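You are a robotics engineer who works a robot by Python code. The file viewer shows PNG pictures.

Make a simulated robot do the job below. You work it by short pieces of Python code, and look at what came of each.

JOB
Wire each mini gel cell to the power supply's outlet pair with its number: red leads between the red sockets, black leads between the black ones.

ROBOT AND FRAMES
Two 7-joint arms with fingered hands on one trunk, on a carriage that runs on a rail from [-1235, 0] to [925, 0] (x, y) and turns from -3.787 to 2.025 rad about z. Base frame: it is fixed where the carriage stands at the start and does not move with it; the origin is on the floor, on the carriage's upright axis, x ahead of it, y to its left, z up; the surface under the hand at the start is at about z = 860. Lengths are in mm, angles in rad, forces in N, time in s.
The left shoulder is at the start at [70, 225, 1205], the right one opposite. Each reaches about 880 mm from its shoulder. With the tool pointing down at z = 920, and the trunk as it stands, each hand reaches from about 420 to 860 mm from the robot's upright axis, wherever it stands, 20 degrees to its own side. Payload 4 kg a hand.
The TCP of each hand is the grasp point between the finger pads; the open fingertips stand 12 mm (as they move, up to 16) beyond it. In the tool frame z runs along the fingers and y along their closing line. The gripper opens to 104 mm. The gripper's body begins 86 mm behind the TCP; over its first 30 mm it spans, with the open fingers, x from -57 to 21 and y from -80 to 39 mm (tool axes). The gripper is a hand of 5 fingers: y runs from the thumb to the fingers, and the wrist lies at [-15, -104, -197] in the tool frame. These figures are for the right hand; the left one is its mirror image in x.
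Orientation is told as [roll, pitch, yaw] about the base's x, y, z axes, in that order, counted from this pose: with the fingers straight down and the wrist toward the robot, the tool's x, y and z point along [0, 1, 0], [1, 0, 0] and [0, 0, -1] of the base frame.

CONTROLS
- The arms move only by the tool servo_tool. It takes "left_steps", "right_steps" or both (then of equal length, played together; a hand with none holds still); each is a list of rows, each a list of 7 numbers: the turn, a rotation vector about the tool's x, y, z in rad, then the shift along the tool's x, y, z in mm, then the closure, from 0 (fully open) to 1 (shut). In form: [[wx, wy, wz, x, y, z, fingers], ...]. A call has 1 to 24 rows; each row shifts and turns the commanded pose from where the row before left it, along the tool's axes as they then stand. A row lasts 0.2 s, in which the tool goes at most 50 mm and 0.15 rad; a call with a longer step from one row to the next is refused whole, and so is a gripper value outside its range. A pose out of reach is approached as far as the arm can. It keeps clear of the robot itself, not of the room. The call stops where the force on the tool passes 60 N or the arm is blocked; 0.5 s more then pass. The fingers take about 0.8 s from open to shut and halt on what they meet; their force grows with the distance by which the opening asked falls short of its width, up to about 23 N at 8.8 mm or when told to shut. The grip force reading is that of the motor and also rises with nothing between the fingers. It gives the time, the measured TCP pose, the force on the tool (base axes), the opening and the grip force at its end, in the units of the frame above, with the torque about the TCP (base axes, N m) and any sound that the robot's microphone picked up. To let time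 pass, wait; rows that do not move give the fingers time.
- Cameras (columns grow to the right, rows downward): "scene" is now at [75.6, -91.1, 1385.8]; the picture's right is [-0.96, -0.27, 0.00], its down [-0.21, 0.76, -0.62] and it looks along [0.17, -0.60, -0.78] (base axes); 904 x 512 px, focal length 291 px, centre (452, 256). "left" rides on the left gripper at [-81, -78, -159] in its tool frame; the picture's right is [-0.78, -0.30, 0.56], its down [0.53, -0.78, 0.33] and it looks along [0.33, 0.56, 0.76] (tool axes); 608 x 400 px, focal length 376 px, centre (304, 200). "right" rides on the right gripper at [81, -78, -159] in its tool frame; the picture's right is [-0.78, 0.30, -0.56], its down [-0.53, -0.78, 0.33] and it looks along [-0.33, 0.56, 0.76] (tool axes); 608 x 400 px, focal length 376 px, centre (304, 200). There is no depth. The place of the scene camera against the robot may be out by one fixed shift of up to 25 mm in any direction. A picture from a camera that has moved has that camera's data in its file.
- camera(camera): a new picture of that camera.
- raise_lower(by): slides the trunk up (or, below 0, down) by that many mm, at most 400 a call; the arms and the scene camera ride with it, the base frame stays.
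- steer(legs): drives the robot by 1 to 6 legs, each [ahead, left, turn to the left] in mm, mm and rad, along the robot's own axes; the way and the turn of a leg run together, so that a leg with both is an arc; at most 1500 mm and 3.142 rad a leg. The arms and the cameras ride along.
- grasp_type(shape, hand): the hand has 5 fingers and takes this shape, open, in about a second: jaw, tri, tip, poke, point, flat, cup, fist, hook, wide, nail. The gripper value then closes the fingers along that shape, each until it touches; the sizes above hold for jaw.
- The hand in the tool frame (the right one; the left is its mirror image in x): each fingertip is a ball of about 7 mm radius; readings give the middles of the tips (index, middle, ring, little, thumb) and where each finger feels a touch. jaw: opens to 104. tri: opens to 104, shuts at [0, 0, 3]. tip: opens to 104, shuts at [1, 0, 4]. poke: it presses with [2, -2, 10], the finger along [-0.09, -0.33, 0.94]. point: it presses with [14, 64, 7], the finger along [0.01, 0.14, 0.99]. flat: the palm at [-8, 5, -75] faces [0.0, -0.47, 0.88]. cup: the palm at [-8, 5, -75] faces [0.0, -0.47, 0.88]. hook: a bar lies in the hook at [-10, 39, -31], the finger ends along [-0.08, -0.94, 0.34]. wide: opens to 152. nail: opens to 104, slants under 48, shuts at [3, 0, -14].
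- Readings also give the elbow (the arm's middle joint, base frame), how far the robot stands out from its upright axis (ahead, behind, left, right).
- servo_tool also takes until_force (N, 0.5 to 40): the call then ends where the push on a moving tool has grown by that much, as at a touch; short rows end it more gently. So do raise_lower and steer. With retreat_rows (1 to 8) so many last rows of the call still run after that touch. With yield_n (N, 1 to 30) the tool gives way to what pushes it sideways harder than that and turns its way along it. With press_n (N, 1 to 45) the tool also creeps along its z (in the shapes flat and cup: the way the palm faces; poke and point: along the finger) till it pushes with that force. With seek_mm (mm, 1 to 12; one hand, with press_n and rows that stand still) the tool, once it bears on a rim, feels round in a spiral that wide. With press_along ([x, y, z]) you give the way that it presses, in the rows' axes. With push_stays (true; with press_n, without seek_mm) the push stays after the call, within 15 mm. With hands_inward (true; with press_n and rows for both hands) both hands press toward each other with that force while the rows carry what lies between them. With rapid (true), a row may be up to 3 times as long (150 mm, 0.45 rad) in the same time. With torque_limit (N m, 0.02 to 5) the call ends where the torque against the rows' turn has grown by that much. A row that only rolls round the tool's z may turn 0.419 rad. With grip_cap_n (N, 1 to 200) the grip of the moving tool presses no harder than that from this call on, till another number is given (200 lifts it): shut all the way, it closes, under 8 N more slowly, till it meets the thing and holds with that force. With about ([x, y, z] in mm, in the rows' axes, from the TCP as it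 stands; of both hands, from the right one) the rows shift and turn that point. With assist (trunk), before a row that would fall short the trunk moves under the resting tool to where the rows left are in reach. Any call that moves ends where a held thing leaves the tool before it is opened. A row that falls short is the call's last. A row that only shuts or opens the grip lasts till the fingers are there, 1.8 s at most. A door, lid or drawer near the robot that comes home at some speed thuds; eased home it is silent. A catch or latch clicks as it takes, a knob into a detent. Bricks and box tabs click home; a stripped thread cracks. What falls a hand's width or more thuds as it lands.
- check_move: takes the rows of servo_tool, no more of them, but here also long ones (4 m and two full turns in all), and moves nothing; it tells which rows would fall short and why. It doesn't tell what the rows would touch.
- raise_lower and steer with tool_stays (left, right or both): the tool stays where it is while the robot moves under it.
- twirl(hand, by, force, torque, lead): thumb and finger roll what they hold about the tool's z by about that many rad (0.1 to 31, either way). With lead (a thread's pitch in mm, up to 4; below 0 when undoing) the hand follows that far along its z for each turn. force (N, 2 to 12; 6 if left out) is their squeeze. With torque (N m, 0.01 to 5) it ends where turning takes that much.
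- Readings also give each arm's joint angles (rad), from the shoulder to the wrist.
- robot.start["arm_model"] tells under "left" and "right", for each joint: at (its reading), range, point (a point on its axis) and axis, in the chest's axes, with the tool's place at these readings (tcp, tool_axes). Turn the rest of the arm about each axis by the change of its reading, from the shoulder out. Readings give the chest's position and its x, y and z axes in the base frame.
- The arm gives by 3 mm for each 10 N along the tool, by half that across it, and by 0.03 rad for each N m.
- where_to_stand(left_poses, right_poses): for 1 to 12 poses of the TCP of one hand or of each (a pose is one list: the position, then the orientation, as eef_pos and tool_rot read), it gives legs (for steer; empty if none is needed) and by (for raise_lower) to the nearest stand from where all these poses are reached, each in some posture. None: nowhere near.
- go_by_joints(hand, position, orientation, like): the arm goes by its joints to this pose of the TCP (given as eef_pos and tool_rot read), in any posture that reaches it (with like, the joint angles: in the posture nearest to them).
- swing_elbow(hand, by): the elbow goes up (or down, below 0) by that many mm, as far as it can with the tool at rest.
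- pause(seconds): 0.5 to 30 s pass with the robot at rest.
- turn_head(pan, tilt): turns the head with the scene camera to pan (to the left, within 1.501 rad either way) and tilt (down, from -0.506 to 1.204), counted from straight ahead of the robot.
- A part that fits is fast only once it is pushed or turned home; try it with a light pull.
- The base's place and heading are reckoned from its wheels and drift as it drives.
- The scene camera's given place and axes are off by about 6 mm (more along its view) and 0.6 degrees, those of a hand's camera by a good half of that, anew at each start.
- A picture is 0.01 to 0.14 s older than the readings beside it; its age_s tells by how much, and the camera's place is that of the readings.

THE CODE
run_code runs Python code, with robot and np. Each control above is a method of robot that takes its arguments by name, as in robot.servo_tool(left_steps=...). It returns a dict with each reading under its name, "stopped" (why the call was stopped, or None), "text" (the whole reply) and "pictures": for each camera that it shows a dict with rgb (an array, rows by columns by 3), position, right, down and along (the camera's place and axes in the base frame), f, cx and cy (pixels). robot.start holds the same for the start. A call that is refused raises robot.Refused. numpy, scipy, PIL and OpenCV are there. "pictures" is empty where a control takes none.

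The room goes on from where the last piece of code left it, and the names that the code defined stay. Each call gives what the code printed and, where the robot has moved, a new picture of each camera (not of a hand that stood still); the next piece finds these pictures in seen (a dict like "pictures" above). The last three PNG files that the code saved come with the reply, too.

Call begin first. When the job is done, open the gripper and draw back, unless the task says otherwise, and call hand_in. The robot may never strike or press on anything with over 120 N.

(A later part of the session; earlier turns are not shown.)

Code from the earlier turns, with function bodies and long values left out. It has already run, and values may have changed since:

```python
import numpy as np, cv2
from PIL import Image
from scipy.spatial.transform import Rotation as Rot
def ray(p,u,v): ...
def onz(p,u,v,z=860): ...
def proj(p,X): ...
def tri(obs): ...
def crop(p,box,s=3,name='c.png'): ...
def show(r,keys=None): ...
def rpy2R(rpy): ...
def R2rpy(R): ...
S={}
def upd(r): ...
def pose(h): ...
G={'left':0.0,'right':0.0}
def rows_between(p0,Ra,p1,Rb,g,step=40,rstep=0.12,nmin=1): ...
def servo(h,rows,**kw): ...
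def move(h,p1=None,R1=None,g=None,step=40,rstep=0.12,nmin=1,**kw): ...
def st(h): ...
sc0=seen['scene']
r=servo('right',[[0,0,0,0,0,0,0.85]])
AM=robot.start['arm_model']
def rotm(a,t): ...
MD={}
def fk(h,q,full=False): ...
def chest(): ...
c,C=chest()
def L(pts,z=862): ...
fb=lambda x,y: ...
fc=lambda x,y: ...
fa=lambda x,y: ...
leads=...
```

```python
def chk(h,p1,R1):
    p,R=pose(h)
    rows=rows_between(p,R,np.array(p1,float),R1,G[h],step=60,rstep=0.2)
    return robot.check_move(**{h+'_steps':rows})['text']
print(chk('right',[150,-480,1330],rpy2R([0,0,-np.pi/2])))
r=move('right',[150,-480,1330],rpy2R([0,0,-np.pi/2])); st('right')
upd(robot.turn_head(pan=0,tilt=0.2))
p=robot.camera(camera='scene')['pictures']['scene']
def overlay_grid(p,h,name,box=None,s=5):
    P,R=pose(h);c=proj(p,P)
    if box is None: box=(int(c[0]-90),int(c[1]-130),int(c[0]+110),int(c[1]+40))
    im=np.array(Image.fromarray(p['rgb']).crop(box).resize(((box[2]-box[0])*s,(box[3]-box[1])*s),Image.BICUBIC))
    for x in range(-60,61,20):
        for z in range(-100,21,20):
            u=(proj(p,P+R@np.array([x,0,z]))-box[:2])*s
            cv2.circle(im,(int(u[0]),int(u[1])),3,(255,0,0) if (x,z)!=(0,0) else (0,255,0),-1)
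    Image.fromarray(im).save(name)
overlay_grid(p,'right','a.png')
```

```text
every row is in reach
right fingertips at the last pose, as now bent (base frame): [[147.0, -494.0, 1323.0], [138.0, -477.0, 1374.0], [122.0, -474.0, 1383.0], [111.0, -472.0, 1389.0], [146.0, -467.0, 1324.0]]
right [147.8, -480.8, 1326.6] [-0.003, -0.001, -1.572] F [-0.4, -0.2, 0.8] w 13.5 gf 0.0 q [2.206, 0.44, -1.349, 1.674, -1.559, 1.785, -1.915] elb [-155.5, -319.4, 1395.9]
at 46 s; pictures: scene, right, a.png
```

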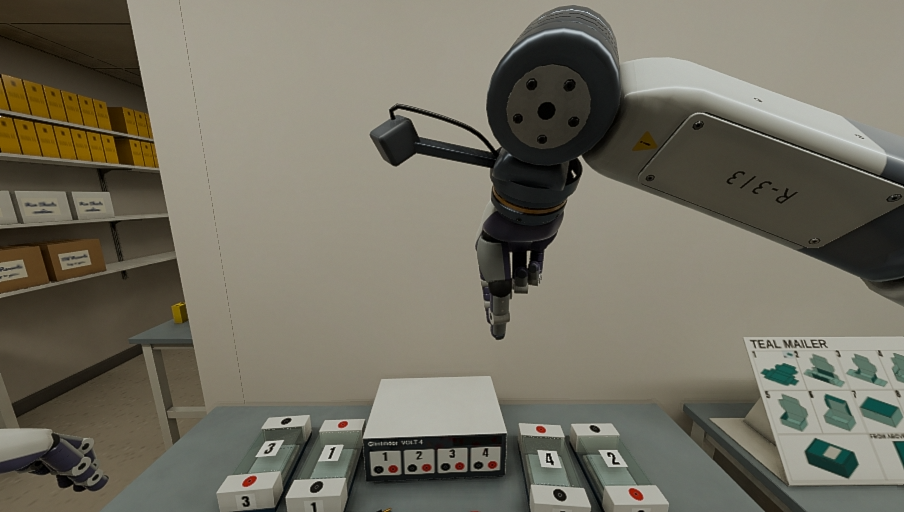

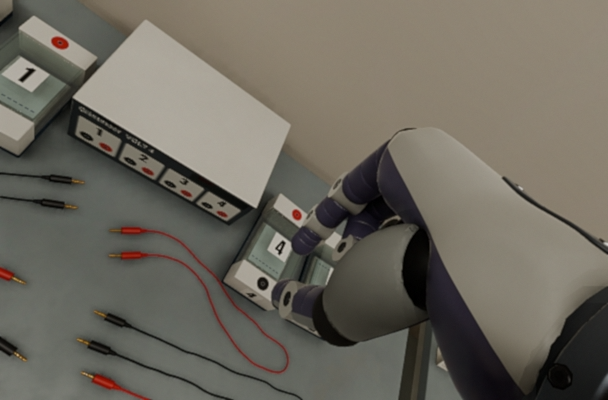

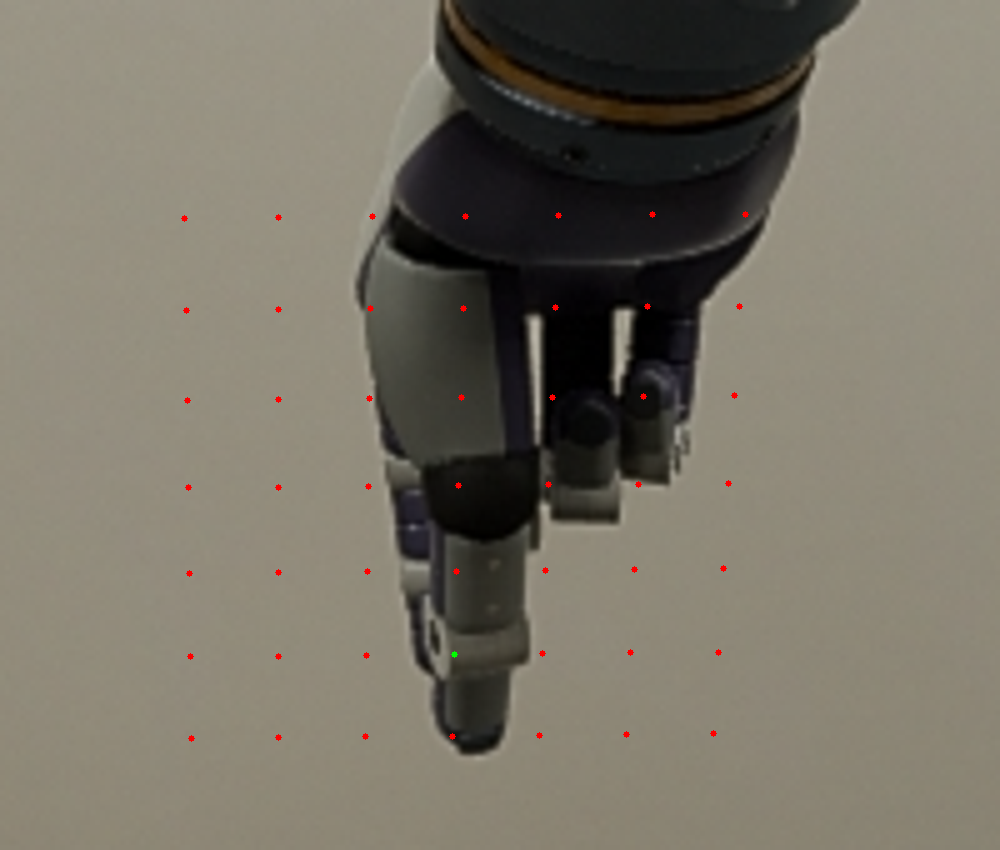

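```python
upd(robot.turn_head(pan=0,tilt=0.8))
VIEWS=[]
def snap(h,tag=''):
    r=robot.camera(camera=h); upd(r); p=dict(r['pictures'][h]); p['S']=dict(S); p['h']=h; p['tag']=tag
    VIEWS.append(p); p['id']=len(VIEWS)-1
    return p
p=snap('right'); print(robot.camera(camera='right')['text'])
CAM={}
for h in ['right','left']:
    q=robot.start['pictures'][h]; P0=np.array(robot.start[h+'_eef_pos']);Rr=rpy2R(robot.start[h+'_tool_rot'])
    CAM[h]=(Rr.T@(q['position']-P0), Rr.T@np.array([q['right'],q['down'],q['along']]).T)
    print(h,CAM[h])
P0,Rr=pose('right'); print(Rr.T@(p['position']-P0), Rr.T@np.array([p['right'],p['down'],p['along']]).T)
def look_pos(h,T,R,px,dist):
    c,Rc=CAM[h]; d=Rc@np.array([(px[0]-304)/375.7,(px[1]-200)/375.7,1]);d/=np.linalg.norm(d)
    return np.array(T,float)-R@(c+d*dist)
def grasp_R(h,a,up,beta):
    # a: pin direction; up: rough direction away from the fingertips, square to a
    a=np.array(a,float);a/=np.linalg.norm(a);up=np.array(up,float);up-=a*(up@a);up/=np.linalg.norm(up)
    z=a*np.sin(beta)-up*np.cos(beta); x=a*np.cos(beta)+up*np.sin(beta)
    if h=='left':x=-x
    return np.array([x,np.cross(z,x),z]).T
B=np.radians(45)
for ph in [-30,0,30]:
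  for h,x in [('right',280),('right',100),('left',355),('left',175)]:
    s=1 if h=='right' else -1
    R=grasp_R(h,[0,-1,0],[-s*np.sin(np.radians(ph)),0,np.cos(np.radians(ph))],B)
    print(h,x,ph,chk(h,[x,-675,900],R).split('\n')[0][:300])
```

```text
taken
right (array([  82.06,  -78.8 , -157.82]), array([[-0.78, -0.54, -0.34],
       [ 0.3 , -0.78,  0.56],
       [-0.56,  0.33,  0.76]]))
left (array([ -81.64,  -76.82, -158.81]), array([[-0.78,  0.53,  0.33],
       [-0.3 , -0.78,  0.56],
       [ 0.56,  0.33,  0.76]]))
[  81.36  -78.91 -157.13] [[-0.78 -0.53 -0.33]
 [ 0.29 -0.78  0.56]
 [-0.56  0.34  0.76]]
right 280 -30 right hand would fall short: row 8, 9 (row 8: the arm would meet the robot's body; short by 8.0 mm and 0.017 rad; no clear posture reaches the last pose from here; it does with the tool turned by [0.192, -0.367, 0.314] rad about the base axes; with assist the robot looks for a place from which the r
right 100 -30 every row is in reach
left 355 -30 every row is in reach
left 175 -30 left hand would fall short: row 10 (row 10: the arm would meet the robot's body; short by 15.0 mm and 0.035 rad; the last pose is in reach with the trunk moved by -250.0 mm; with assist the robot looks for a place from which the rows are in reach)
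right 280 0 right hand would fall short: row 9 (row 9: the arm would meet the robot's body; short by 8.0 mm and 0.035 rad; the last pose is in reach with the trunk moved by -150.0 mm; with assist the robot looks for a place from which the rows are in reach)
right 100 0 every row is in reach
left 355 0 every row is in reach
left 175 0 every row is in reach
right 280 30 every row is in reach
right 100 30 every row is in reach
left 355 30 every row is in reach
left 175 30 every row is in reach
at 47 s; pictures: scene
```

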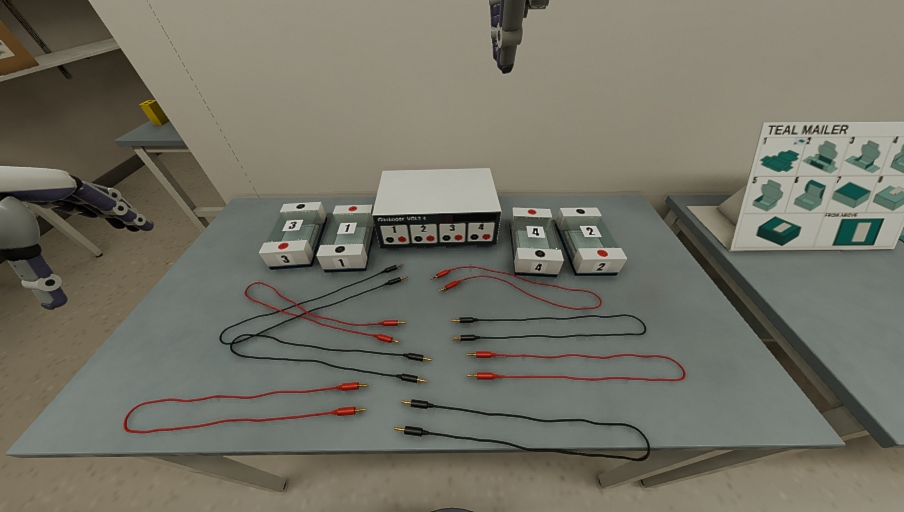

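```python
HS=np.array([[0,13,3,7],[0,-13,3,7],[5,30,-12,10],[10,45,-40,12],[10,35,-80,15],[0,-33,-10,11],[0,-45,-40,15],[3,-40,-75,21],
 [-10,15,-45,9],[-27,10,-53,9],[-39,5,-62,9],[-10,38,-55,10],[-28,32,-62,10],[-45,22,-70,10],
 [-15,0,-100,35],[-15,-35,-115,42],[-15,-70,-155,45],[-15,-104,-197,70],[88,-88,-172,28]],float)
BOX={'table':([-430,-965,0],[885,-260,860]),'supply':([72,-910,860],[386,-705,985]),'c31':([400,-830,860],[650,-620,935]),'c42':([-210,-815,860],[50,-600,935]),'wall':([-3000,-3000,0],[3000,-965,3000])}
def hand_pts(h,p,R):
    X=HS[:,:3].copy()
    if h=='left':X[:,0]*=-1
    return p+X@R.T
def clear(h,p,R,skip=0):
    X=hand_pts(h,np.array(p,float),R)[skip:];out={}
    for k,(lo,hi) in BOX.items():
        d=np.linalg.norm(np.maximum(np.maximum(np.array(lo)-X,X-np.array(hi)),0),axis=1)-HS[skip:,3]
        out[k]=(round(d.min()),int(d.argmin())+skip)
    o='left' if h=='right' else 'right'
    Y=hand_pts(o,*pose(o));d=np.linalg.norm(X[:,None]-Y[None],axis=2)-HS[skip:,3][:,None]-HS[:,3][None]
    out['other']=(round(d.min()),0)
    return out
def path_clear(h,p1,R1):
    p,R=pose(h);rv=Rot.from_matrix(R.T@R1).as_rotvec();best=(1e9,)
    for t in np.linspace(0,1,25):
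        c=clear(h,p+(np.array(p1)-p)*t,R@Rot.from_rotvec(rv*t).as_matrix())
        for k,v in c.items():
            if v[0]<best[0]:best=(v[0],k,v[1],round(t,2))
    return best
def go(h,p1,R1=None,margin=25,**kw):
    if R1 is None:R1=pose(h)[1]
    p1=np.array(p1,float)
    c=path_clear(h,p1,R1)
    if c[0]<margin: print('NOT MOVED, clearance',c);return None
    t=chk(h,p1,R1)
    if not t.startswith('every row'): print('NOT MOVED',t.split('\n')[0][:400]);return None
    r=move(h,p1,R1,**kw)
    e=np.linalg.norm(pose(h)[0]-p1)
    if e>6: print('off by',e,r['text'][:300])
    return r
def sheet(ps,name='a.png',cols=3):
    ims=[p['rgb'] if isinstance(p,dict) else p for p in ps];H,W=ims[0].shape[:2]
    out=np.zeros((H*((len(ims)+cols-1)//cols),W*cols,3),np.uint8)
    for i,im in enumerate(ims): out[i//cols*H:(i//cols+1)*H,i%cols*W:(i%cols+1)*W]=im
    Image.fromarray(out).save(name)
def upv(h,ph):
    s=1 if h=='right' else -1
    return np.array([-s*np.sin(np.radians(ph)),0,np.cos(np.radians(ph))])
SUP=np.array([228,-712,895.])
vs=[]
for R,px,d in [(rpy2R([0,0,-np.pi/2]),(200,130),400),(rpy2R([0,-0.5,-np.pi/2]),(200,130),340),(rpy2R([0,-0.7,-np.pi/2+0.3]),(250,90),330),
               (grasp_R('right',[0.5,-1,0],upv('right',10),B),(200,170),330),(grasp_R('right',[0,-1,0],upv('right',25),B),(200,200),300)]:
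    p1=look_pos('right',SUP,R,px,d);print(p1)
    if go('right',p1,R): vs.append(snap('right','cal'));st('right')
sheet(vs)
```

```text
[ 153.96 -555.99 1060.91]
right [152.4, -558.3, 1060.2] [0.004, -0.008, -1.573] F [0.4, 0.2, 0.0] w 13.5 gf 0.1 q [1.777, 0.504, -1.656, 1.892, -2.042, 1.414, -1.703] elb [-176.4, -366.5, 1265.9]
[ 152.76 -549.74  940.08]
right [152.8, -546.2, 938.9] [0.002, -0.497, -1.568] F [0.3, -0.6, -0.1] w 13.5 gf 0.1 q [1.742, 0.319, -2.265, 2.094, -2.878, 1.47, -0.92] elb [-119.3, -391.6, 1254.2]
[ 120.68 -571.3   853.74]
NOT MOVED, clearance (-15, 'table', 6, np.float64(0.96))
[ 244.71 -560.38  955.76]
right [244.2, -561.8, 955.8] [0.781, 0.151, -2.682] F [-0.1, 0.1, -0.7] w 13.5 gf 0.1 q [1.456, 0.157, -1.789, 1.815, -2.532, 1.721, -0.005] elb [-58.2, -401.5, 1165.0]
[ 263.   -603.22  957.84]
right [263.9, -601.7, 957.1] [0.785, 0.439, -3.141] F [-0.1, 0.2, 0.1] w 13.5 gf 0.0 q [1.407, 0.014, -1.649, 1.489, -2.374, 1.751, 0.302] elb [-13.2, -402.7, 1150.4]
at 56 s; pictures: scene, right, a.png
```

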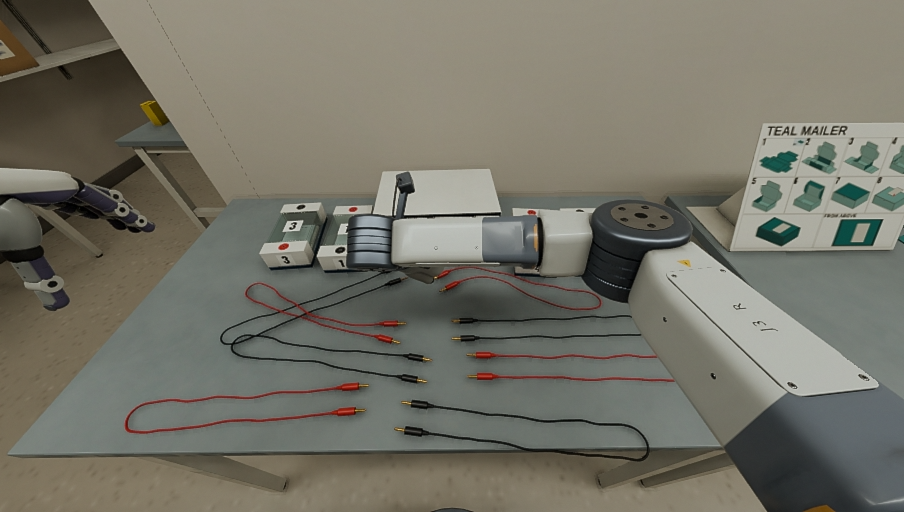

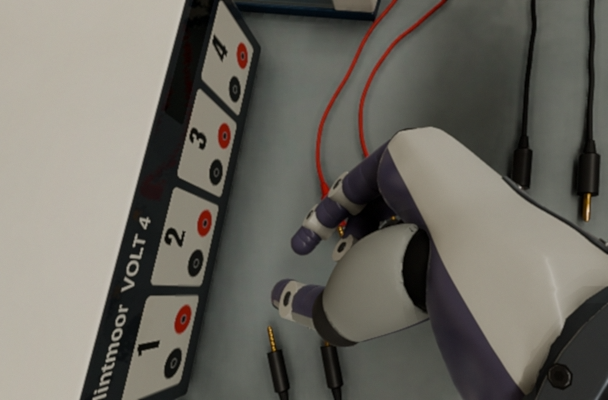

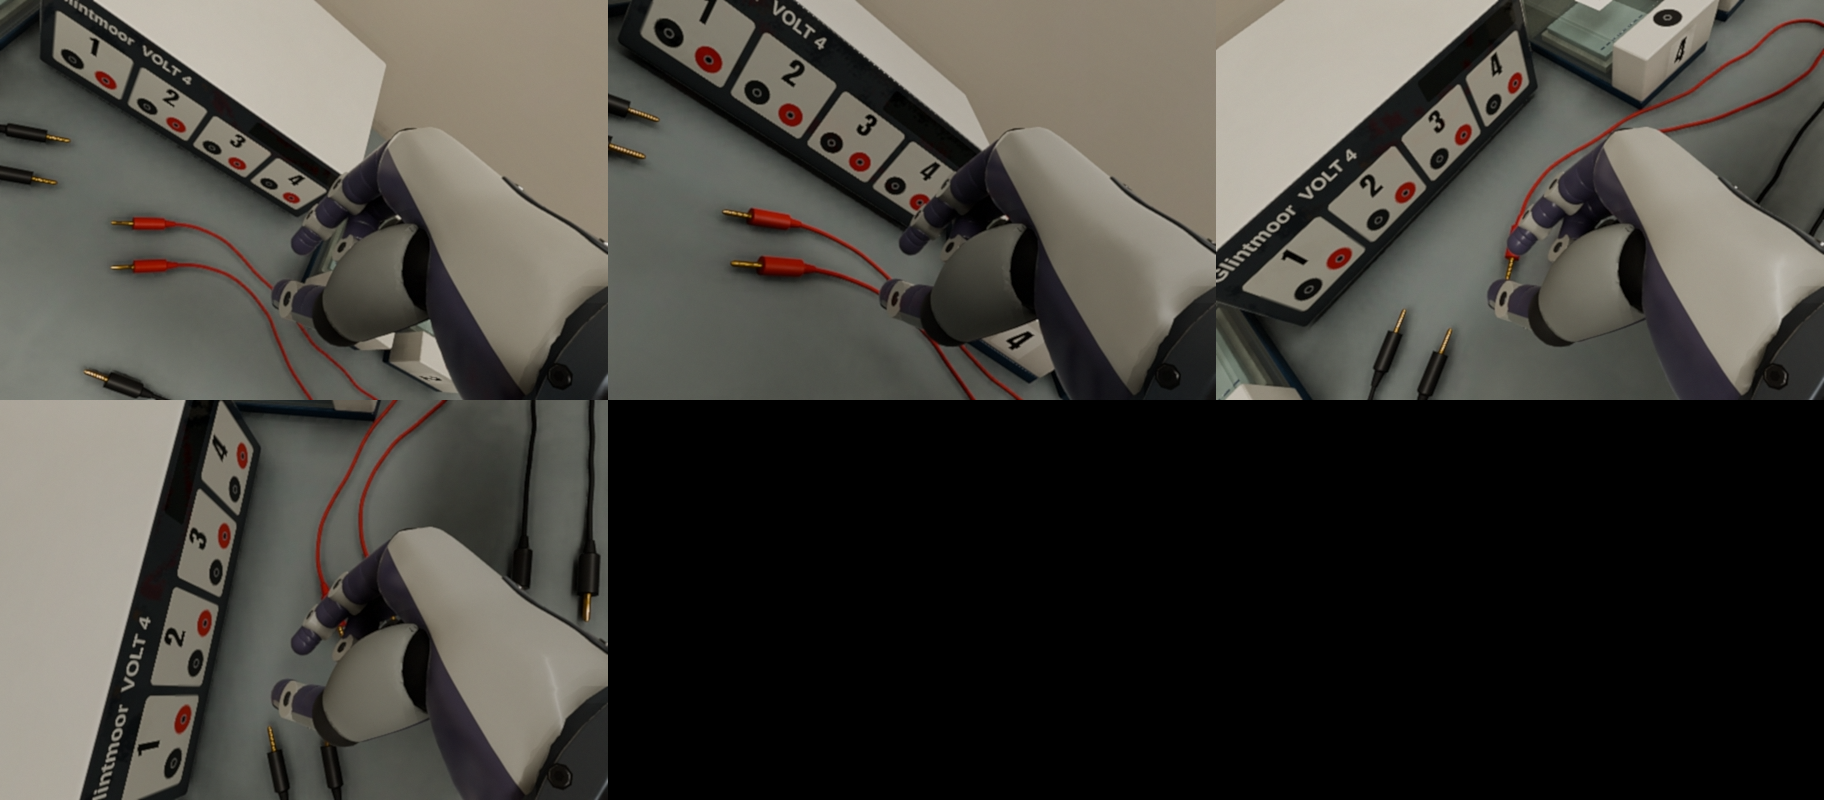

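```python
vs=[]
go('right',[200,-540,1060],grasp_R('right',[0.5,-1,0],upv('right',10),B))
C42=np.array([-75,-705,930.])
for R,px,d in [(rpy2R([0,0,-np.pi/2]),(190,130),340),(rpy2R([0,0.25,-np.pi/2-0.4]),(170,170),330)]:
    p1=look_pos('right',C42,R,px,d);print(p1)
    if go('right',p1,R): vs.append(snap('right','cal'));st('right')
def hz(h,psi):
    s=1 if h=='right' else -1
    return np.array([s*np.cos(np.radians(psi)),np.sin(np.radians(psi)),0])
for psi in [0,30,60,90]:
    for T in [(-10,-630,945),(-10,-780,945),(-150,-630,945),(-150,-780,945)]:
        print(psi,T,chk('right',T,grasp_R('right',[0,0,-1],hz('right',psi),B)).split('\n')[0][:200])
sheet(vs,cols=2)
```

```text
[-156.9  -588.11 1050.22]
right [-157.8, -588.3, 1052.7] [-0.003, -0.002, -1.575] F [0.7, -0.4, -0.5] w 13.5 gf 0.1 q [2.072, 1.152, -2.087, 1.796, -1.808, 0.956, -2.41] elb [-330.6, -205.1, 1274.4]
[-128.4  -633.51 1077.11]
right [-126.4, -632.6, 1077.5] [0.002, 0.254, -1.97] F [-0.1, -0.3, 0.8] w 13.5 gf 0.2 q [2.032, 0.813, -2.035, 1.412, -1.564, 1.272, -2.176] elb [-260.0, -289.1, 1307.4]
0 (-10, -630, 945) every row is in reach
0 (-10, -780, 945) every row is in reach
0 (-150, -630, 945) every row is in reach
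0 (-150, -780, 945) every row is in reach
30 (-10, -630, 945) every row is in reach
30 (-10, -780, 945) every row is in reach
30 (-150, -630, 945) every row is in reach
30 (-150, -780, 945) every row is in reach
60 (-10, -630, 945) every row is in reach
60 (-10, -780, 945) every row is in reach
60 (-150, -630, 945) every row is in reach
60 (-150, -780, 945) right hand would fall short: row 9 (row 9: joint 3, 7 at its end (1 is at the shoulder); short by 23.0 mm and 0.192 rad; another posture of the arm reaches the last pose; with assist the robot looks f
90 (-10, -630, 945) every row is in reach
90 (-10, -780, 945) right hand would fall short: row 7, 8, 9, 10, 11 (row 7: joint 3, 7 at its end (1 is at the shoulder); short by 10.0 mm and 0.087 rad; another posture of the arm reaches the last pose; with assist the
90 (-150, -630, 945) right hand would fall short: row 7, 8, 9, 10, 11 (row 7: joint 3, 7 at its end (1 is at the shoulder); short by 6.0 mm and 0.105 rad; another posture of the arm reaches the last pose; with assist the 
90 (-150, -780, 945) right hand would fall short: row 6, 7, 8, 9, 10, 11 (row 6: joint 7 at its end (1 is at the shoulder); short by 15.0 mm and 0.157 rad; another posture of the arm reaches the last pose; with assist the
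at 62 s; pictures: scene, right, a.png
```

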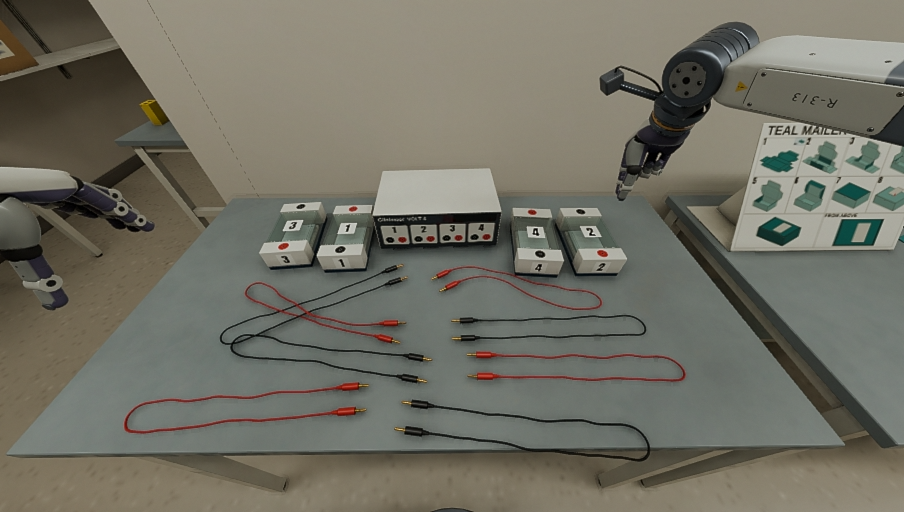

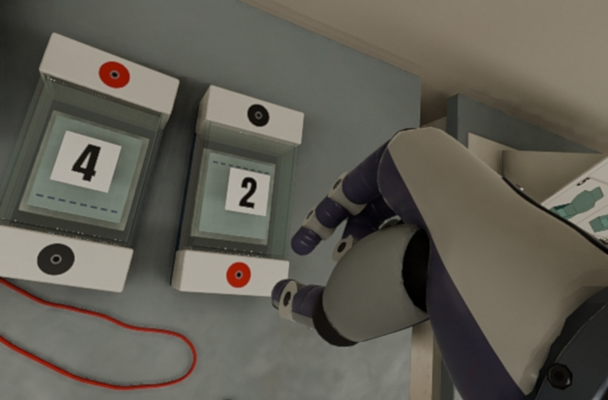

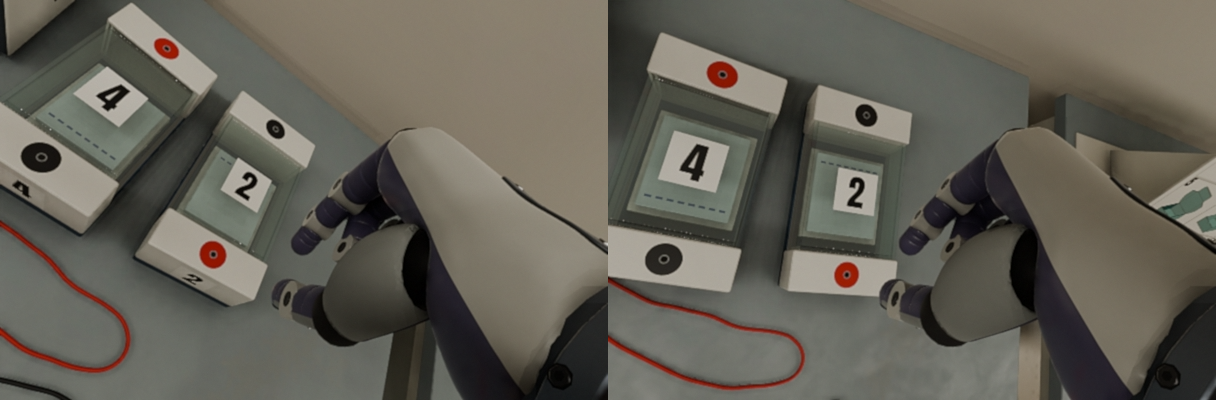

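```python
vs=[]
for R,px,d in [(grasp_R('right',[-0.3,-0.3,-1],hz('right',30),B),(190,200),380),(grasp_R('right',[0,0,-1],hz('right',40),B),(170,250),340)]:
    p1=look_pos('right',C42,R,px,d);p1[2]=max(p1[2],1020);print(p1)
    if go('right',p1,R): vs.append(snap('right','cal'));st('right')
go('right',[-150,-450,1150],rpy2R([0,0,-np.pi/2]));st('right')
upd(robot.grasp_type(shape='tip',hand='left'));G['left']=0.85
servo('left',[[0,0,0,0,0,0,0.85]]);print(S['left_fingertips'])
C31=np.array([525,-725,930.])
for R,px,d in [(rpy2R([0,0,-np.pi/2]),(418,130),340),(rpy2R([0,0.25,-np.pi/2+0.4]),(438,170),330),(grasp_R('left',[0,0,-1],hz('left',40),B),(438,250),340)]:
    p1=look_pos('left',C31,R,px,d);p1[2]=max(p1[2],1020);print(p1)
    if go('left',p1,R): vs.append(snap('left','cal'));st('left')
sheet(vs,cols=3)
```

```text
[   2.38 -542.06 1031.43]
right [0.5, -543.5, 1030.8] [-1.174, -0.112, -1.042] F [-0.3, -0.4, 0.1] w 13.5 gf 0.0 q [2.028, 0.351, -2.423, 2.234, -2.679, 1.707, -1.927] elb [-130.8, -367.8, 1338.1]
[ -30.   -626.13 1072.69]
right [-28.4, -624.4, 1073.5] [-0.787, 0.01, -0.874] F [0.0, -0.1, 0.3] w 13.5 gf 0.0 q [2.18, 0.721, -2.276, 1.977, -2.339, 0.953, -2.515] elb [-237.9, -289.8, 1344.2]
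right [-150.4, -452.2, 1148.2] [0.006, -0.003, -1.573] F [0.0, 0.6, -0.7] w 13.5 gf 0.0 q [2.456, 1.443, -2.021, 2.175, -1.665, 1.37, -2.409] elb [-360.7, -108.0, 1248.7]
[[-0.4, 13.7, 3.7], [9.7, -3.0, -47.4], [24.4, -6.5, -54.9], [35.4, -7.1, -61.9], [-0.8, -15.7, 2.7]]
[ 607.17 -606.35 1049.37]
left [606.1, -606.4, 1050.6] [0.001, 0.003, -1.573] F [0.4, -0.3, -0.2] w 13.9 gf 0.1 q [1.88, 1.223, -1.833, 1.663, -1.766, 1.012, -2.625] elb [737.6, -203.4, 1239.9]
[ 577.93 -651.63 1076.71]
left [577.0, -653.6, 1078.3] [-0.007, 0.253, -1.165] F [-0.2, -0.3, -0.9] w 13.9 gf 0.2 q [1.89, 0.88, -1.822, 1.274, -1.656, 1.347, -2.328] elb [670.9, -293.8, 1273.1]
[ 481.76 -645.33 1072.38]
left [482.8, -643.2, 1071.4] [0.794, -0.005, -2.273] F [0.3, -0.3, -0.8] w 13.9 gf 0.2 q [1.944, 0.96, -1.995, 1.937, -2.389, 0.984, -2.793] elb [692.0, -276.0, 1272.7]
at 77 s; pictures: scene, right, left, a.png
```

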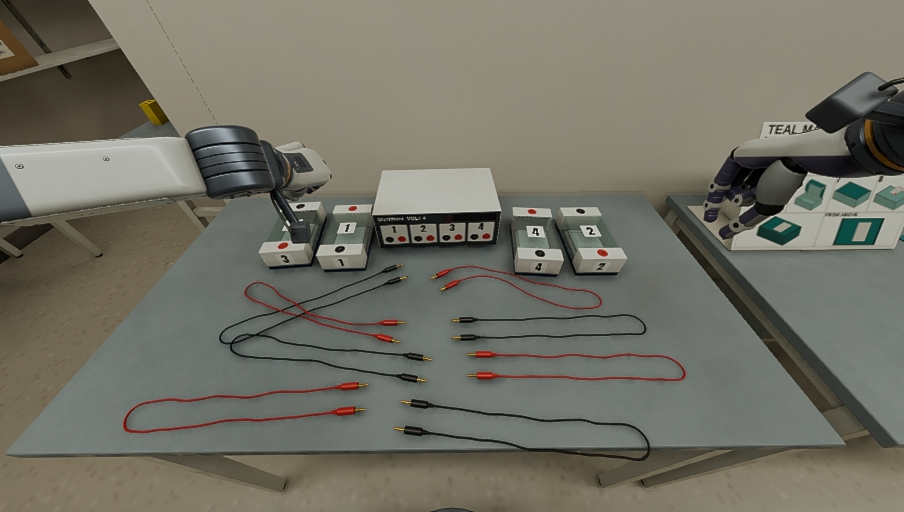

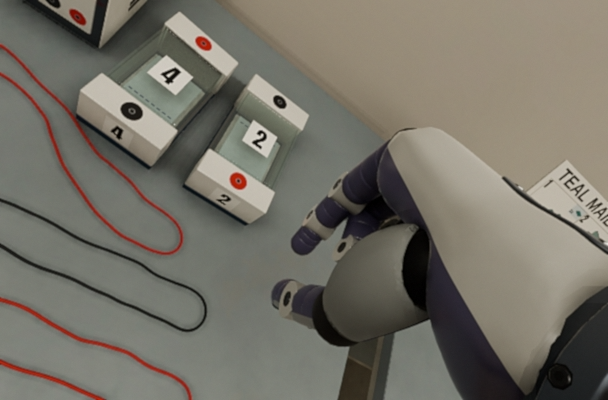

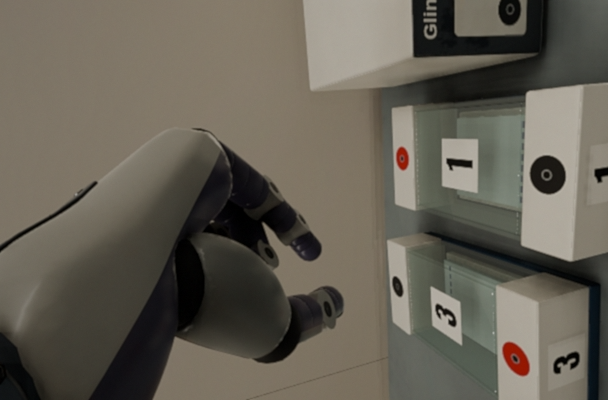

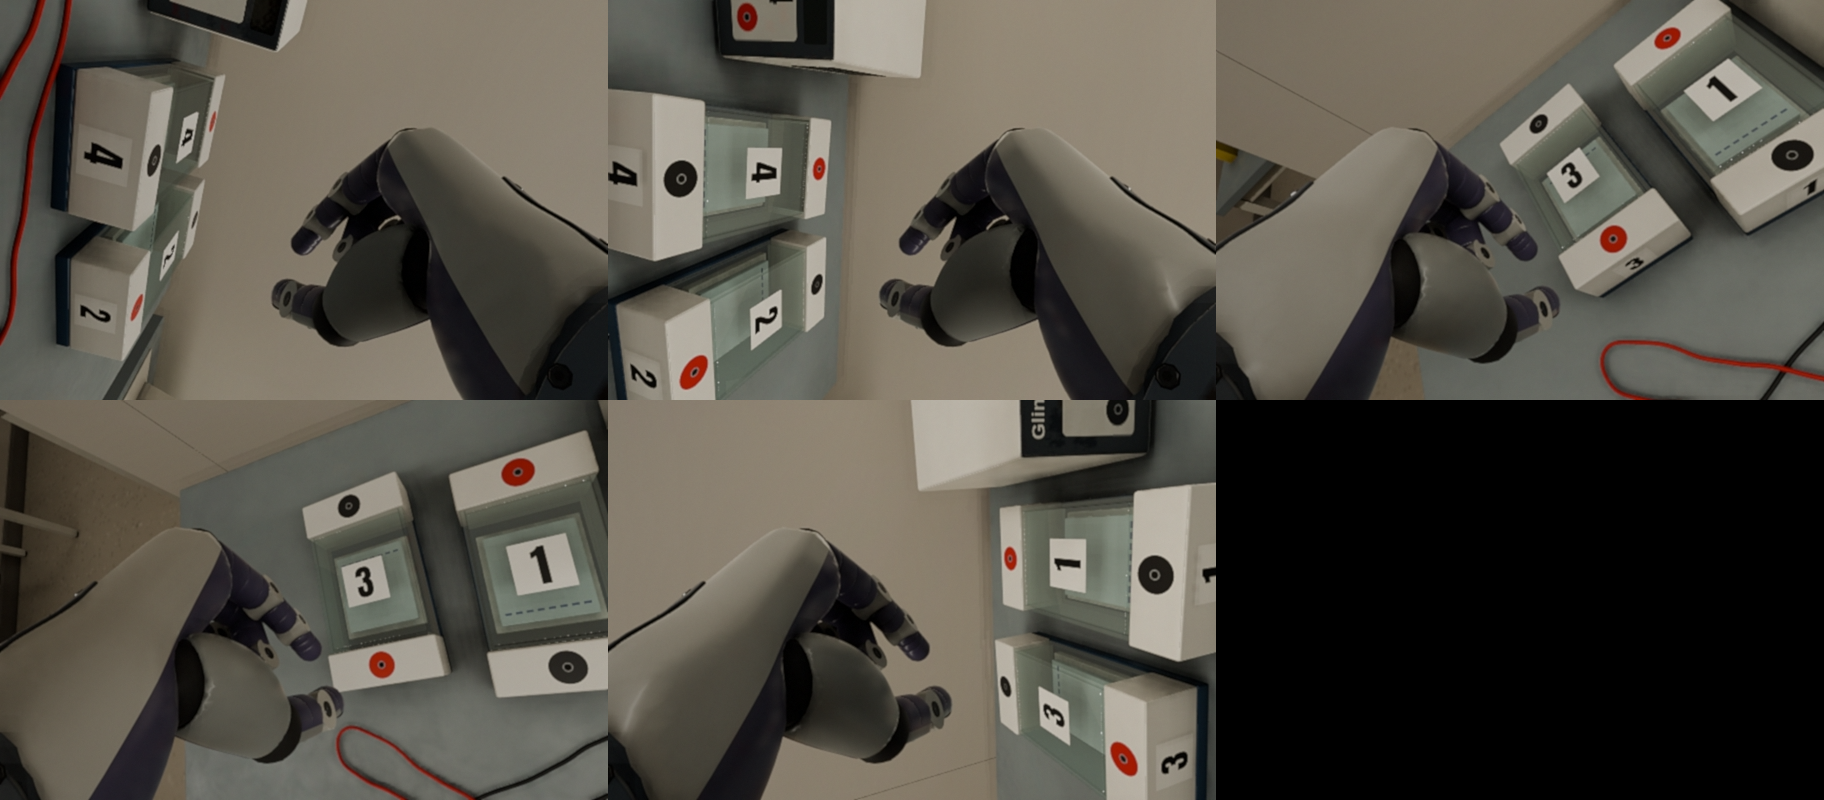

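```python
vs=[]
go('left',[480,-560,1100],rpy2R([0,0,-np.pi/2]))
for R,px,d in [(rpy2R([0,0,-np.pi/2]),(408,130),400),(rpy2R([0,-0.5,-np.pi/2]),(420,150),340),
               (grasp_R('left',[-0.5,-1,0],upv('left',10),B),(408,170),330),(grasp_R('left',[0,-1,0],upv('left',25),B),(408,200),300)]:
    p1=look_pos('left',SUP,R,px,d);print(p1)
    if go('left',p1,R): vs.append(snap('left','cal'));st('left')
go('left',[560,-450,1150],rpy2R([0,0,-np.pi/2]));st('left')
sheet(vs,cols=2)
for p in VIEWS: print(p['id'],p['h'],p['position'],p['age_s'])
```

```text
[ 302.43 -554.26 1060.12]
left [304.0, -553.2, 1059.5] [0.003, -0.004, -1.569] F [-0.2, -0.6, 0.2] w 13.9 gf 0.1 q [1.923, 0.661, -1.826, 1.984, -1.977, 1.288, -1.719] elb [616.2, -338.3, 1298.4]
[ 302.34 -557.72  956.28]
left [301.0, -558.5, 958.2] [-0.002, -0.496, -1.581] F [-0.2, 0.4, -0.1] w 13.9 gf 0.0 q [1.986, 0.347, -2.506, 2.173, -2.871, 1.314, -0.74] elb [530.1, -373.9, 1324.6]
[ 209.46 -559.88  955.28]
left [209.7, -561.5, 953.9] [-0.787, 0.155, -0.458] F [-0.6, -0.5, -0.4] w 13.9 gf 0.1 q [1.566, 0.304, -1.904, 1.957, -2.491, 1.646, 0.08] elb [507.1, -404.9, 1198.5]
[ 191.08 -603.62  957.92]
left [191.9, -601.8, 957.7] [-0.783, 0.439, -0.001] F [0.0, -0.2, -0.4] w 13.9 gf 0.1 q [1.464, 0.185, -1.7, 1.655, -2.323, 1.723, 0.339] elb [467.1, -409.9, 1164.8]
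left [559.1, -448.8, 1149.5] [0.002, 0.0, -1.569] F [0.1, -0.3, -0.1] w 13.9 gf 0.0 q [2.126, 1.496, -1.655, 2.182, -1.684, 1.438, -2.442] elb [762.8, -117.3, 1227.5]
0 right [ 230.5 -403.8 1485.7] 0.036
1 right [ 231.7 -478.  1217.2] 0.031
2 right [ 233.6 -401.9 1040.3] 0.031
3 right [ 267.2 -490.9 1135.1] 0.022
4 right [ 263.  -548.1 1142.3] 0.036
5 right [ -75.7 -511.  1210.5] 0.027
6 right [ -40.1 -630.8 1250.2] 0.041
7 right [ 116.4 -386.  1008.7] 0.036
8 right [  51.6 -456.7 1129.1] 0.033
9 left [ 524.8 -528.6 1209.8] 0.025
10 left [ 490.5 -651.7 1250.7] 0.039
11 left [ 404.1 -473.5 1123.2] 0.033
12 left [ 221.6 -475.3 1216.9] 0.043
13 left [ 220.8 -414.3 1059.2] 0.043
14 left [ 189.8 -489.5 1132.5] 0.02
15 left [ 192.7 -548.2 1144.5] 0.034
at 91 s; pictures: scene, left, a.png
```

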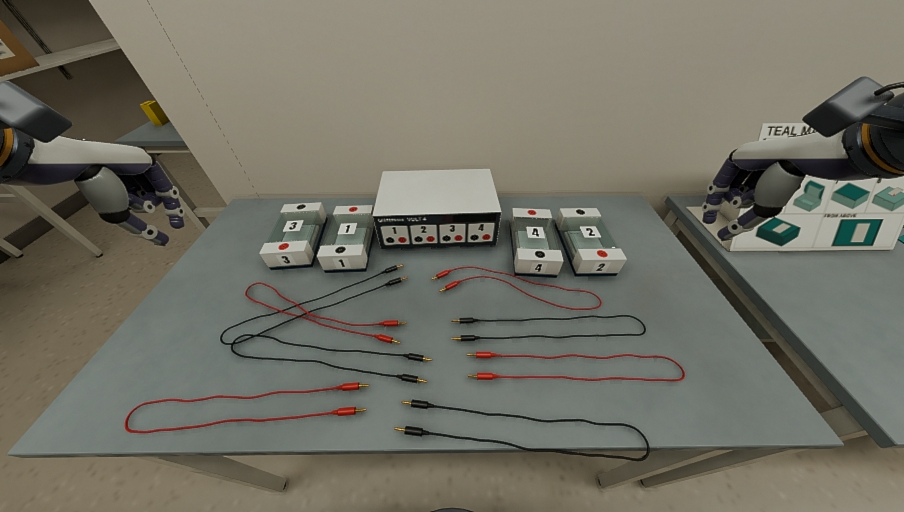

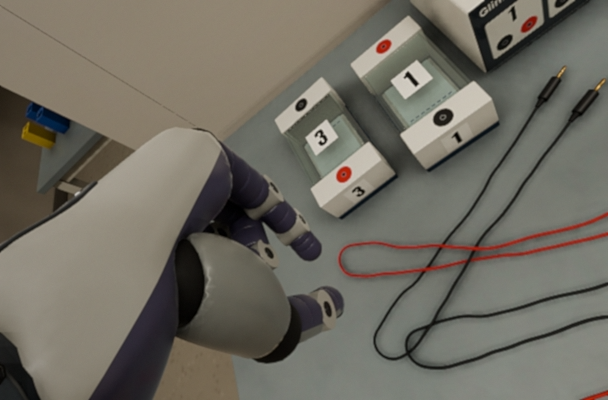

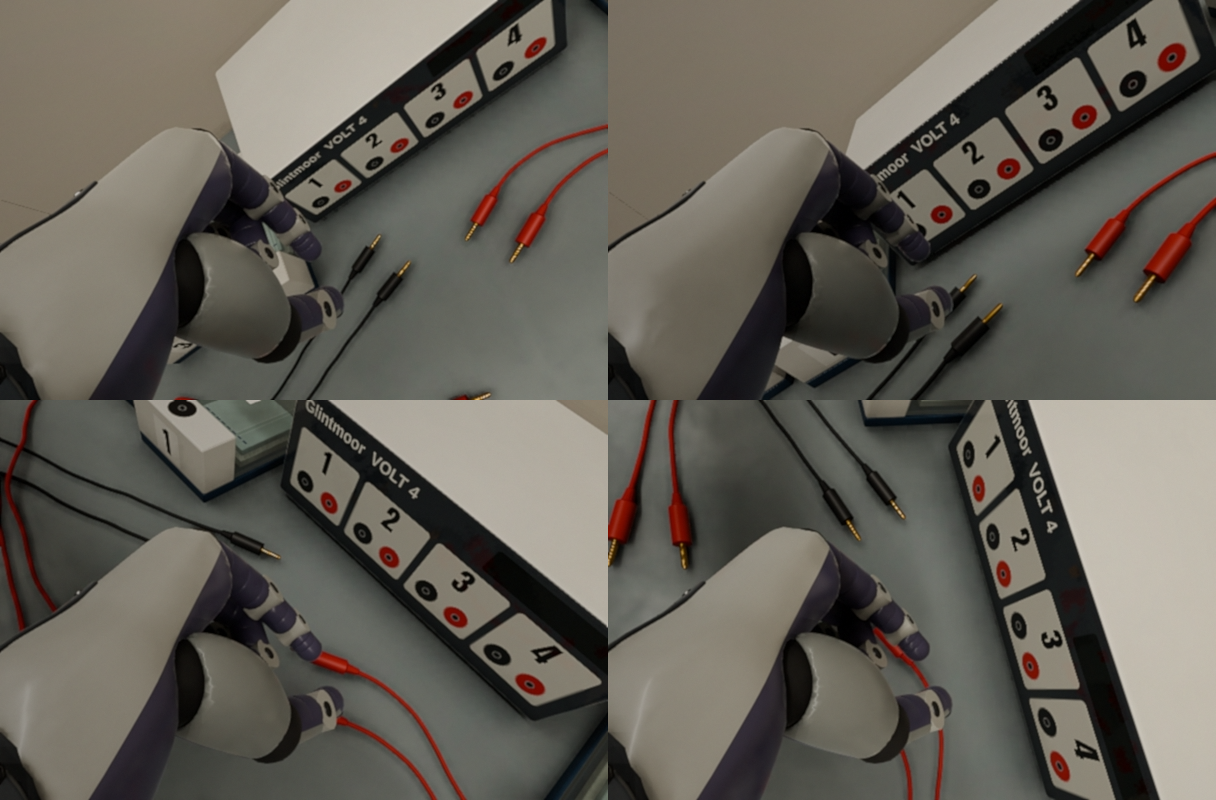

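```python
V=VIEWS
K={}
K['S1B']=tri([(V[1],72,60),(V[4],173,362),(V[14],305,81)])[0]
K['S4R']=tri([(V[1],291,197),(V[4],242,56),(V[14],530,285)])[0]
K['C4R']=tri([(V[5],166,48),(V[6],114,75),(V[8],211,168)])[0]
K['C4B']=tri([(V[5],41,157),(V[6],55,259),(V[8],73,178)])[0]
K['C2B']=tri([(V[5],275,129),(V[6],258,115),(V[8],209,284)])[0]
K['C2R']=tri([(V[5],212,254),(V[6],238,274),(V[8],86,372)])[0]
K['C1R']=tri([(V[9],451,38),(V[10],518,71),(V[11],402,158)])[0]
K['C1B']=tri([(V[9],576,155),(V[10],568,267),(V[11],547,174)])[0]
K['C3B']=tri([(V[9],322,123),(V[10],348,105),(V[11],398,286)])[0]
K['C3R']=tri([(V[9],397,239),(V[10],381,264),(V[11],515,358)])[0]
e=(K['S4R']-K['S1B']);Ls=np.linalg.norm(e);e/=Ls;print(Ls,e)
for i in range(4):
    K[f'S{i+1}B']=K['S1B']+e*(Ls-32)/3*i; K[f'S{i+1}R']=K[f'S{i+1}B']+e*32
NS=np.cross([0,0,1],-e);NS/=np.linalg.norm(NS);print(NS)
for k in sorted(K):print(k,K[k])
def frame(k):
    if k[0]=='S': return np.cross(NS,[0,0,1.]),np.array([0,0,1.]),NS
    return np.array([1.,0,0]),np.array([0,1.,0]),np.array([0,0,1.])
def rect(p,X,e1,e2,half=20,res=0.25):
    g=np.arange(-half,half+1e-6,res);A,Bq=np.meshgrid(g,g)
    uv=proj(p,X+A[...,None]*e1+Bq[...,None]*e2).astype(np.float32)
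    H,W=p['rgb'].shape[:2]
    ok=(uv[...,0]>=0)&(uv[...,0]<=W-1)&(uv[...,1]>=0)&(uv[...,1]<=H-1)
    return cv2.remap(p['rgb'],uv[...,0]-0.5,uv[...,1]-0.5,cv2.INTER_CUBIC),ok,g
from scipy.optimize import least_squares
from scipy.ndimage import map_coordinates, gaussian_filter
def det(p,k,X=None,r0=11.0,search=8,minfrac=0.7,dbg=False):
    X=K[k] if X is None else X
    e1,e2,n=frame(k);d=p['position']-X
    if d@n/np.linalg.norm(d)<0.2 or (X-p['position'])@p['along']<30: return None
    im,ok,g=rect(p,X,e1,e2,half=24)
    if ok.mean()<0.6:return None
    gr=gaussian_filter(im[...,1].astype(np.float32),1)
    A,Bq=np.meshgrid(np.arange(-56,57)*.25,np.arange(-56,57)*.25);rr=np.hypot(A,Bq)
    T=np.where((rr<r0-1)&(rr>4),-1.0,0);T/=-T.sum();T2=np.where((rr>r0+.7)&(rr<r0+3),1.0,0);T+=T2/T2.sum()
    sc=cv2.filter2D(gr,-1,T.astype(np.float32));A,Bq=np.meshgrid(g,g);sc[np.hypot(A,Bq)>search]=-1e9
    j,i=np.unravel_index(sc.argmax(),sc.shape);c=np.array([g[i],g[j]])
    if sc.max()<15:return None
    th=np.linspace(0,2*np.pi,72,endpoint=False);rs=np.arange(r0-3.5,r0+3.5,0.1)
    for it in range(2):
        xx=(c[0]+np.outer(np.cos(th),rs)-g[0])/.25;yy=(c[1]+np.outer(np.sin(th),rs)-g[0])/.25
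        pr=map_coordinates(gr,[yy,xx],order=1);oo=map_coordinates(ok.astype(float),[yy,xx],order=1).min(1)>0.99
        lo=pr[:,:10].mean(1);hi=pr[:,-10:].mean(1)
        good=oo&(hi-lo>0.6*np.percentile(hi-lo,75))&(hi-lo>15)
        if good.mean()<minfrac:return None
        fr=np.clip((pr-lo[:,None])/(hi-lo+1e-6)[:,None],0,1);re=rs[-1]+0.05-fr.sum(1)*0.1
        Pn=(c+np.stack([np.cos(th),np.sin(th)],1)*re[:,None])[good];t=th[good]
        f=least_squares(lambda x:np.linalg.norm(Pn-x[:2],axis=1)-x[2]-x[3]*np.cos(2*t)-x[4]*np.sin(2*t),[*c,r0,0,0],loss='soft_l1',f_scale=0.2)
        c=f.x[:2];rms=np.sqrt(np.mean(f.fun**2))
    if rms>0.45:return None
    Xc=X+c[0]*e1+c[1]*e2
    return proj(p,Xc),c,f.x[2],rms
OBS=[]
for p in V:
    s=''
    for k in sorted(K):
        d=det(p,k)
        if d: OBS.append((p['id'],k,d[0]));s+=f' {k}({d[1][0]:.1f},{d[1][1]:.1f} r{d[2]:.1f})'
    print(p['id'],s)
```

```text
231.49930920241434 [-0.99 -0.08 -0.07]
[-0.08  1.    0.  ]
C1B [ 450.23 -639.49  919.06]
C1R [ 455.6  -796.73  917.88]
C2B [-145.33 -777.82  922.13]
C2R [-145.59 -626.23  920.53]
C3B [ 601.03 -810.93  916.45]
C3R [ 586.67 -653.34  918.13]
C4B [  -6.05 -626.46  919.71]
C4R [ -18.93 -777.78  921.13]
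S1B [ 338.37 -684.61  916.13]
S1R [ 306.56 -687.32  913.96]
S2B [ 272.27 -690.24  911.62]
S2R [ 240.46 -692.95  909.45]
S3B [ 206.16 -695.87  907.11]
S3R [ 174.35 -698.58  904.94]
S4B [ 140.05 -701.5   902.59]
S4R [ 108.24 -704.21  900.42]
0  C1R(-1.4,-5.2 r11.0) C4B(0.7,0.7 r10.8) C4R(0.7,-0.8 r10.7) S3B(-0.0,8.3 r9.9) S3R(2.6,7.5 r9.9) S4B(-2.8,5.7 r10.0) S4R(-1.1,5.4 r10.0)
1  S1B(-0.3,1.5 r9.1) S1R(4.2,1.8 r9.2) S2B(1.2,1.3 r9.2) S2R(4.6,1.4 r9.4) S3B(0.6,0.9 r9.4) S3R(3.4,0.9 r9.5) S4B(-2.2,0.2 r9.5) S4R(-0.5,0.2 r9.7)
2  S2B(2.1,-6.8 r9.2) S2R(5.3,-5.3 r9.3) S3B(1.2,-4.0 r9.3) S3R(3.9,-2.6 r9.3) S4B(-1.4,-1.3 r9.5)
3  C4B(5.7,2.9 r11.1) S1B(2.6,-2.7 r9.1) S1R(7.0,-2.2 r9.2) S2B(3.8,-2.1 r9.2) S2R(7.2,-1.6 r9.3) S3B(3.0,-1.6 r9.4) S3R(5.5,-1.1 r9.5) S4B(-0.2,-1.3 r9.6) S4R(1.2,-0.9 r9.7)
4  S1B(0.8,-1.2 r9.0) S1R(5.7,-1.4 r9.2) S2B(3.0,-2.2 r9.2) S2R(6.6,-2.4 r9.4) S3B(2.3,-3.4 r9.5) S3R(4.6,-3.8 r9.6) S4B(-1.7,-5.0 r9.8) S4R(-1.0,-5.4 r9.9)
5  C2B(-1.2,0.6 r10.9) C2R(-1.0,0.3 r11.3) C4B(-1.2,0.0 r11.4) C4R(-1.7,0.3 r11.1)
6  C2B(-3.3,1.7 r11.1) C2R(-3.1,1.9 r11.2) C4B(-3.4,1.7 r11.4) C4R(-3.8,1.5 r11.3)
7  C2R(-0.8,-1.2 r11.0) C4B(0.0,-2.8 r11.3) C4R(1.4,-2.9 r10.9)
8  C2B(2.6,-2.3 r10.8) C2R(2.1,-1.3 r11.4) C4B(2.6,-1.9 r11.5) C4R(2.7,-3.5 r11.0) S4R(-1.0,4.6 r9.5)
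9  C1B(-1.3,-0.0 r11.7) C1R(-1.5,-0.1 r11.5) C3B(-1.4,0.1 r11.3) C3R(-1.1,0.3 r11.6)
10  C1B(-1.0,-1.0 r11.7) C1R(-1.0,-0.0 r11.6) C3B(-1.3,0.9 r11.5) C3R(-1.1,-0.3 r11.5)
11  C1B(2.8,1.7 r11.5) C1R(2.8,3.4 r11.0) C3B(2.3,1.8 r11.0) C3R(2.0,1.2 r11.4)
12  S1B(1.6,-3.2 r9.3) S1R(5.3,-2.8 r9.4) S2B(1.2,-3.1 r9.4) S2R(4.0,-2.9 r9.5) S3B(-1.1,-3.4 r9.6) S3R(0.9,-3.3 r9.6) S4B(-5.5,-3.7 r9.8) S4R(-4.7,-3.7 r9.9)
13  S3B(0.4,-7.6 r9.6) S3R(2.5,-6.2 r9.6) S4B(-3.7,-5.0 r9.9) S4R(-2.4,-3.7 r10.0)
14  C1B(5.5,-6.7 r11.5) S1B(-0.7,-0.3 r9.1) S1R(3.7,0.3 r9.2) S2B(0.6,0.6 r9.3) S2R(4.1,1.2 r9.4) S3B(-0.0,1.4 r9.4) S3R(2.7,2.0 r9.5) S4B(-2.7,2.1 r9.7) S4R(-1.1,2.6 r9.8)
15  S1R(0.5,6.3 r9.1) S2B(-1.5,5.8 r9.1) S2R(2.6,5.6 r9.3) S3B(-0.8,4.9 r9.4) S3R(2.1,4.9 r9.4) S4B(-3.3,4.0 r9.7) S4R(-1.8,3.8 r9.8)
at 91 s; pictures: none, as the robot has not moved
```

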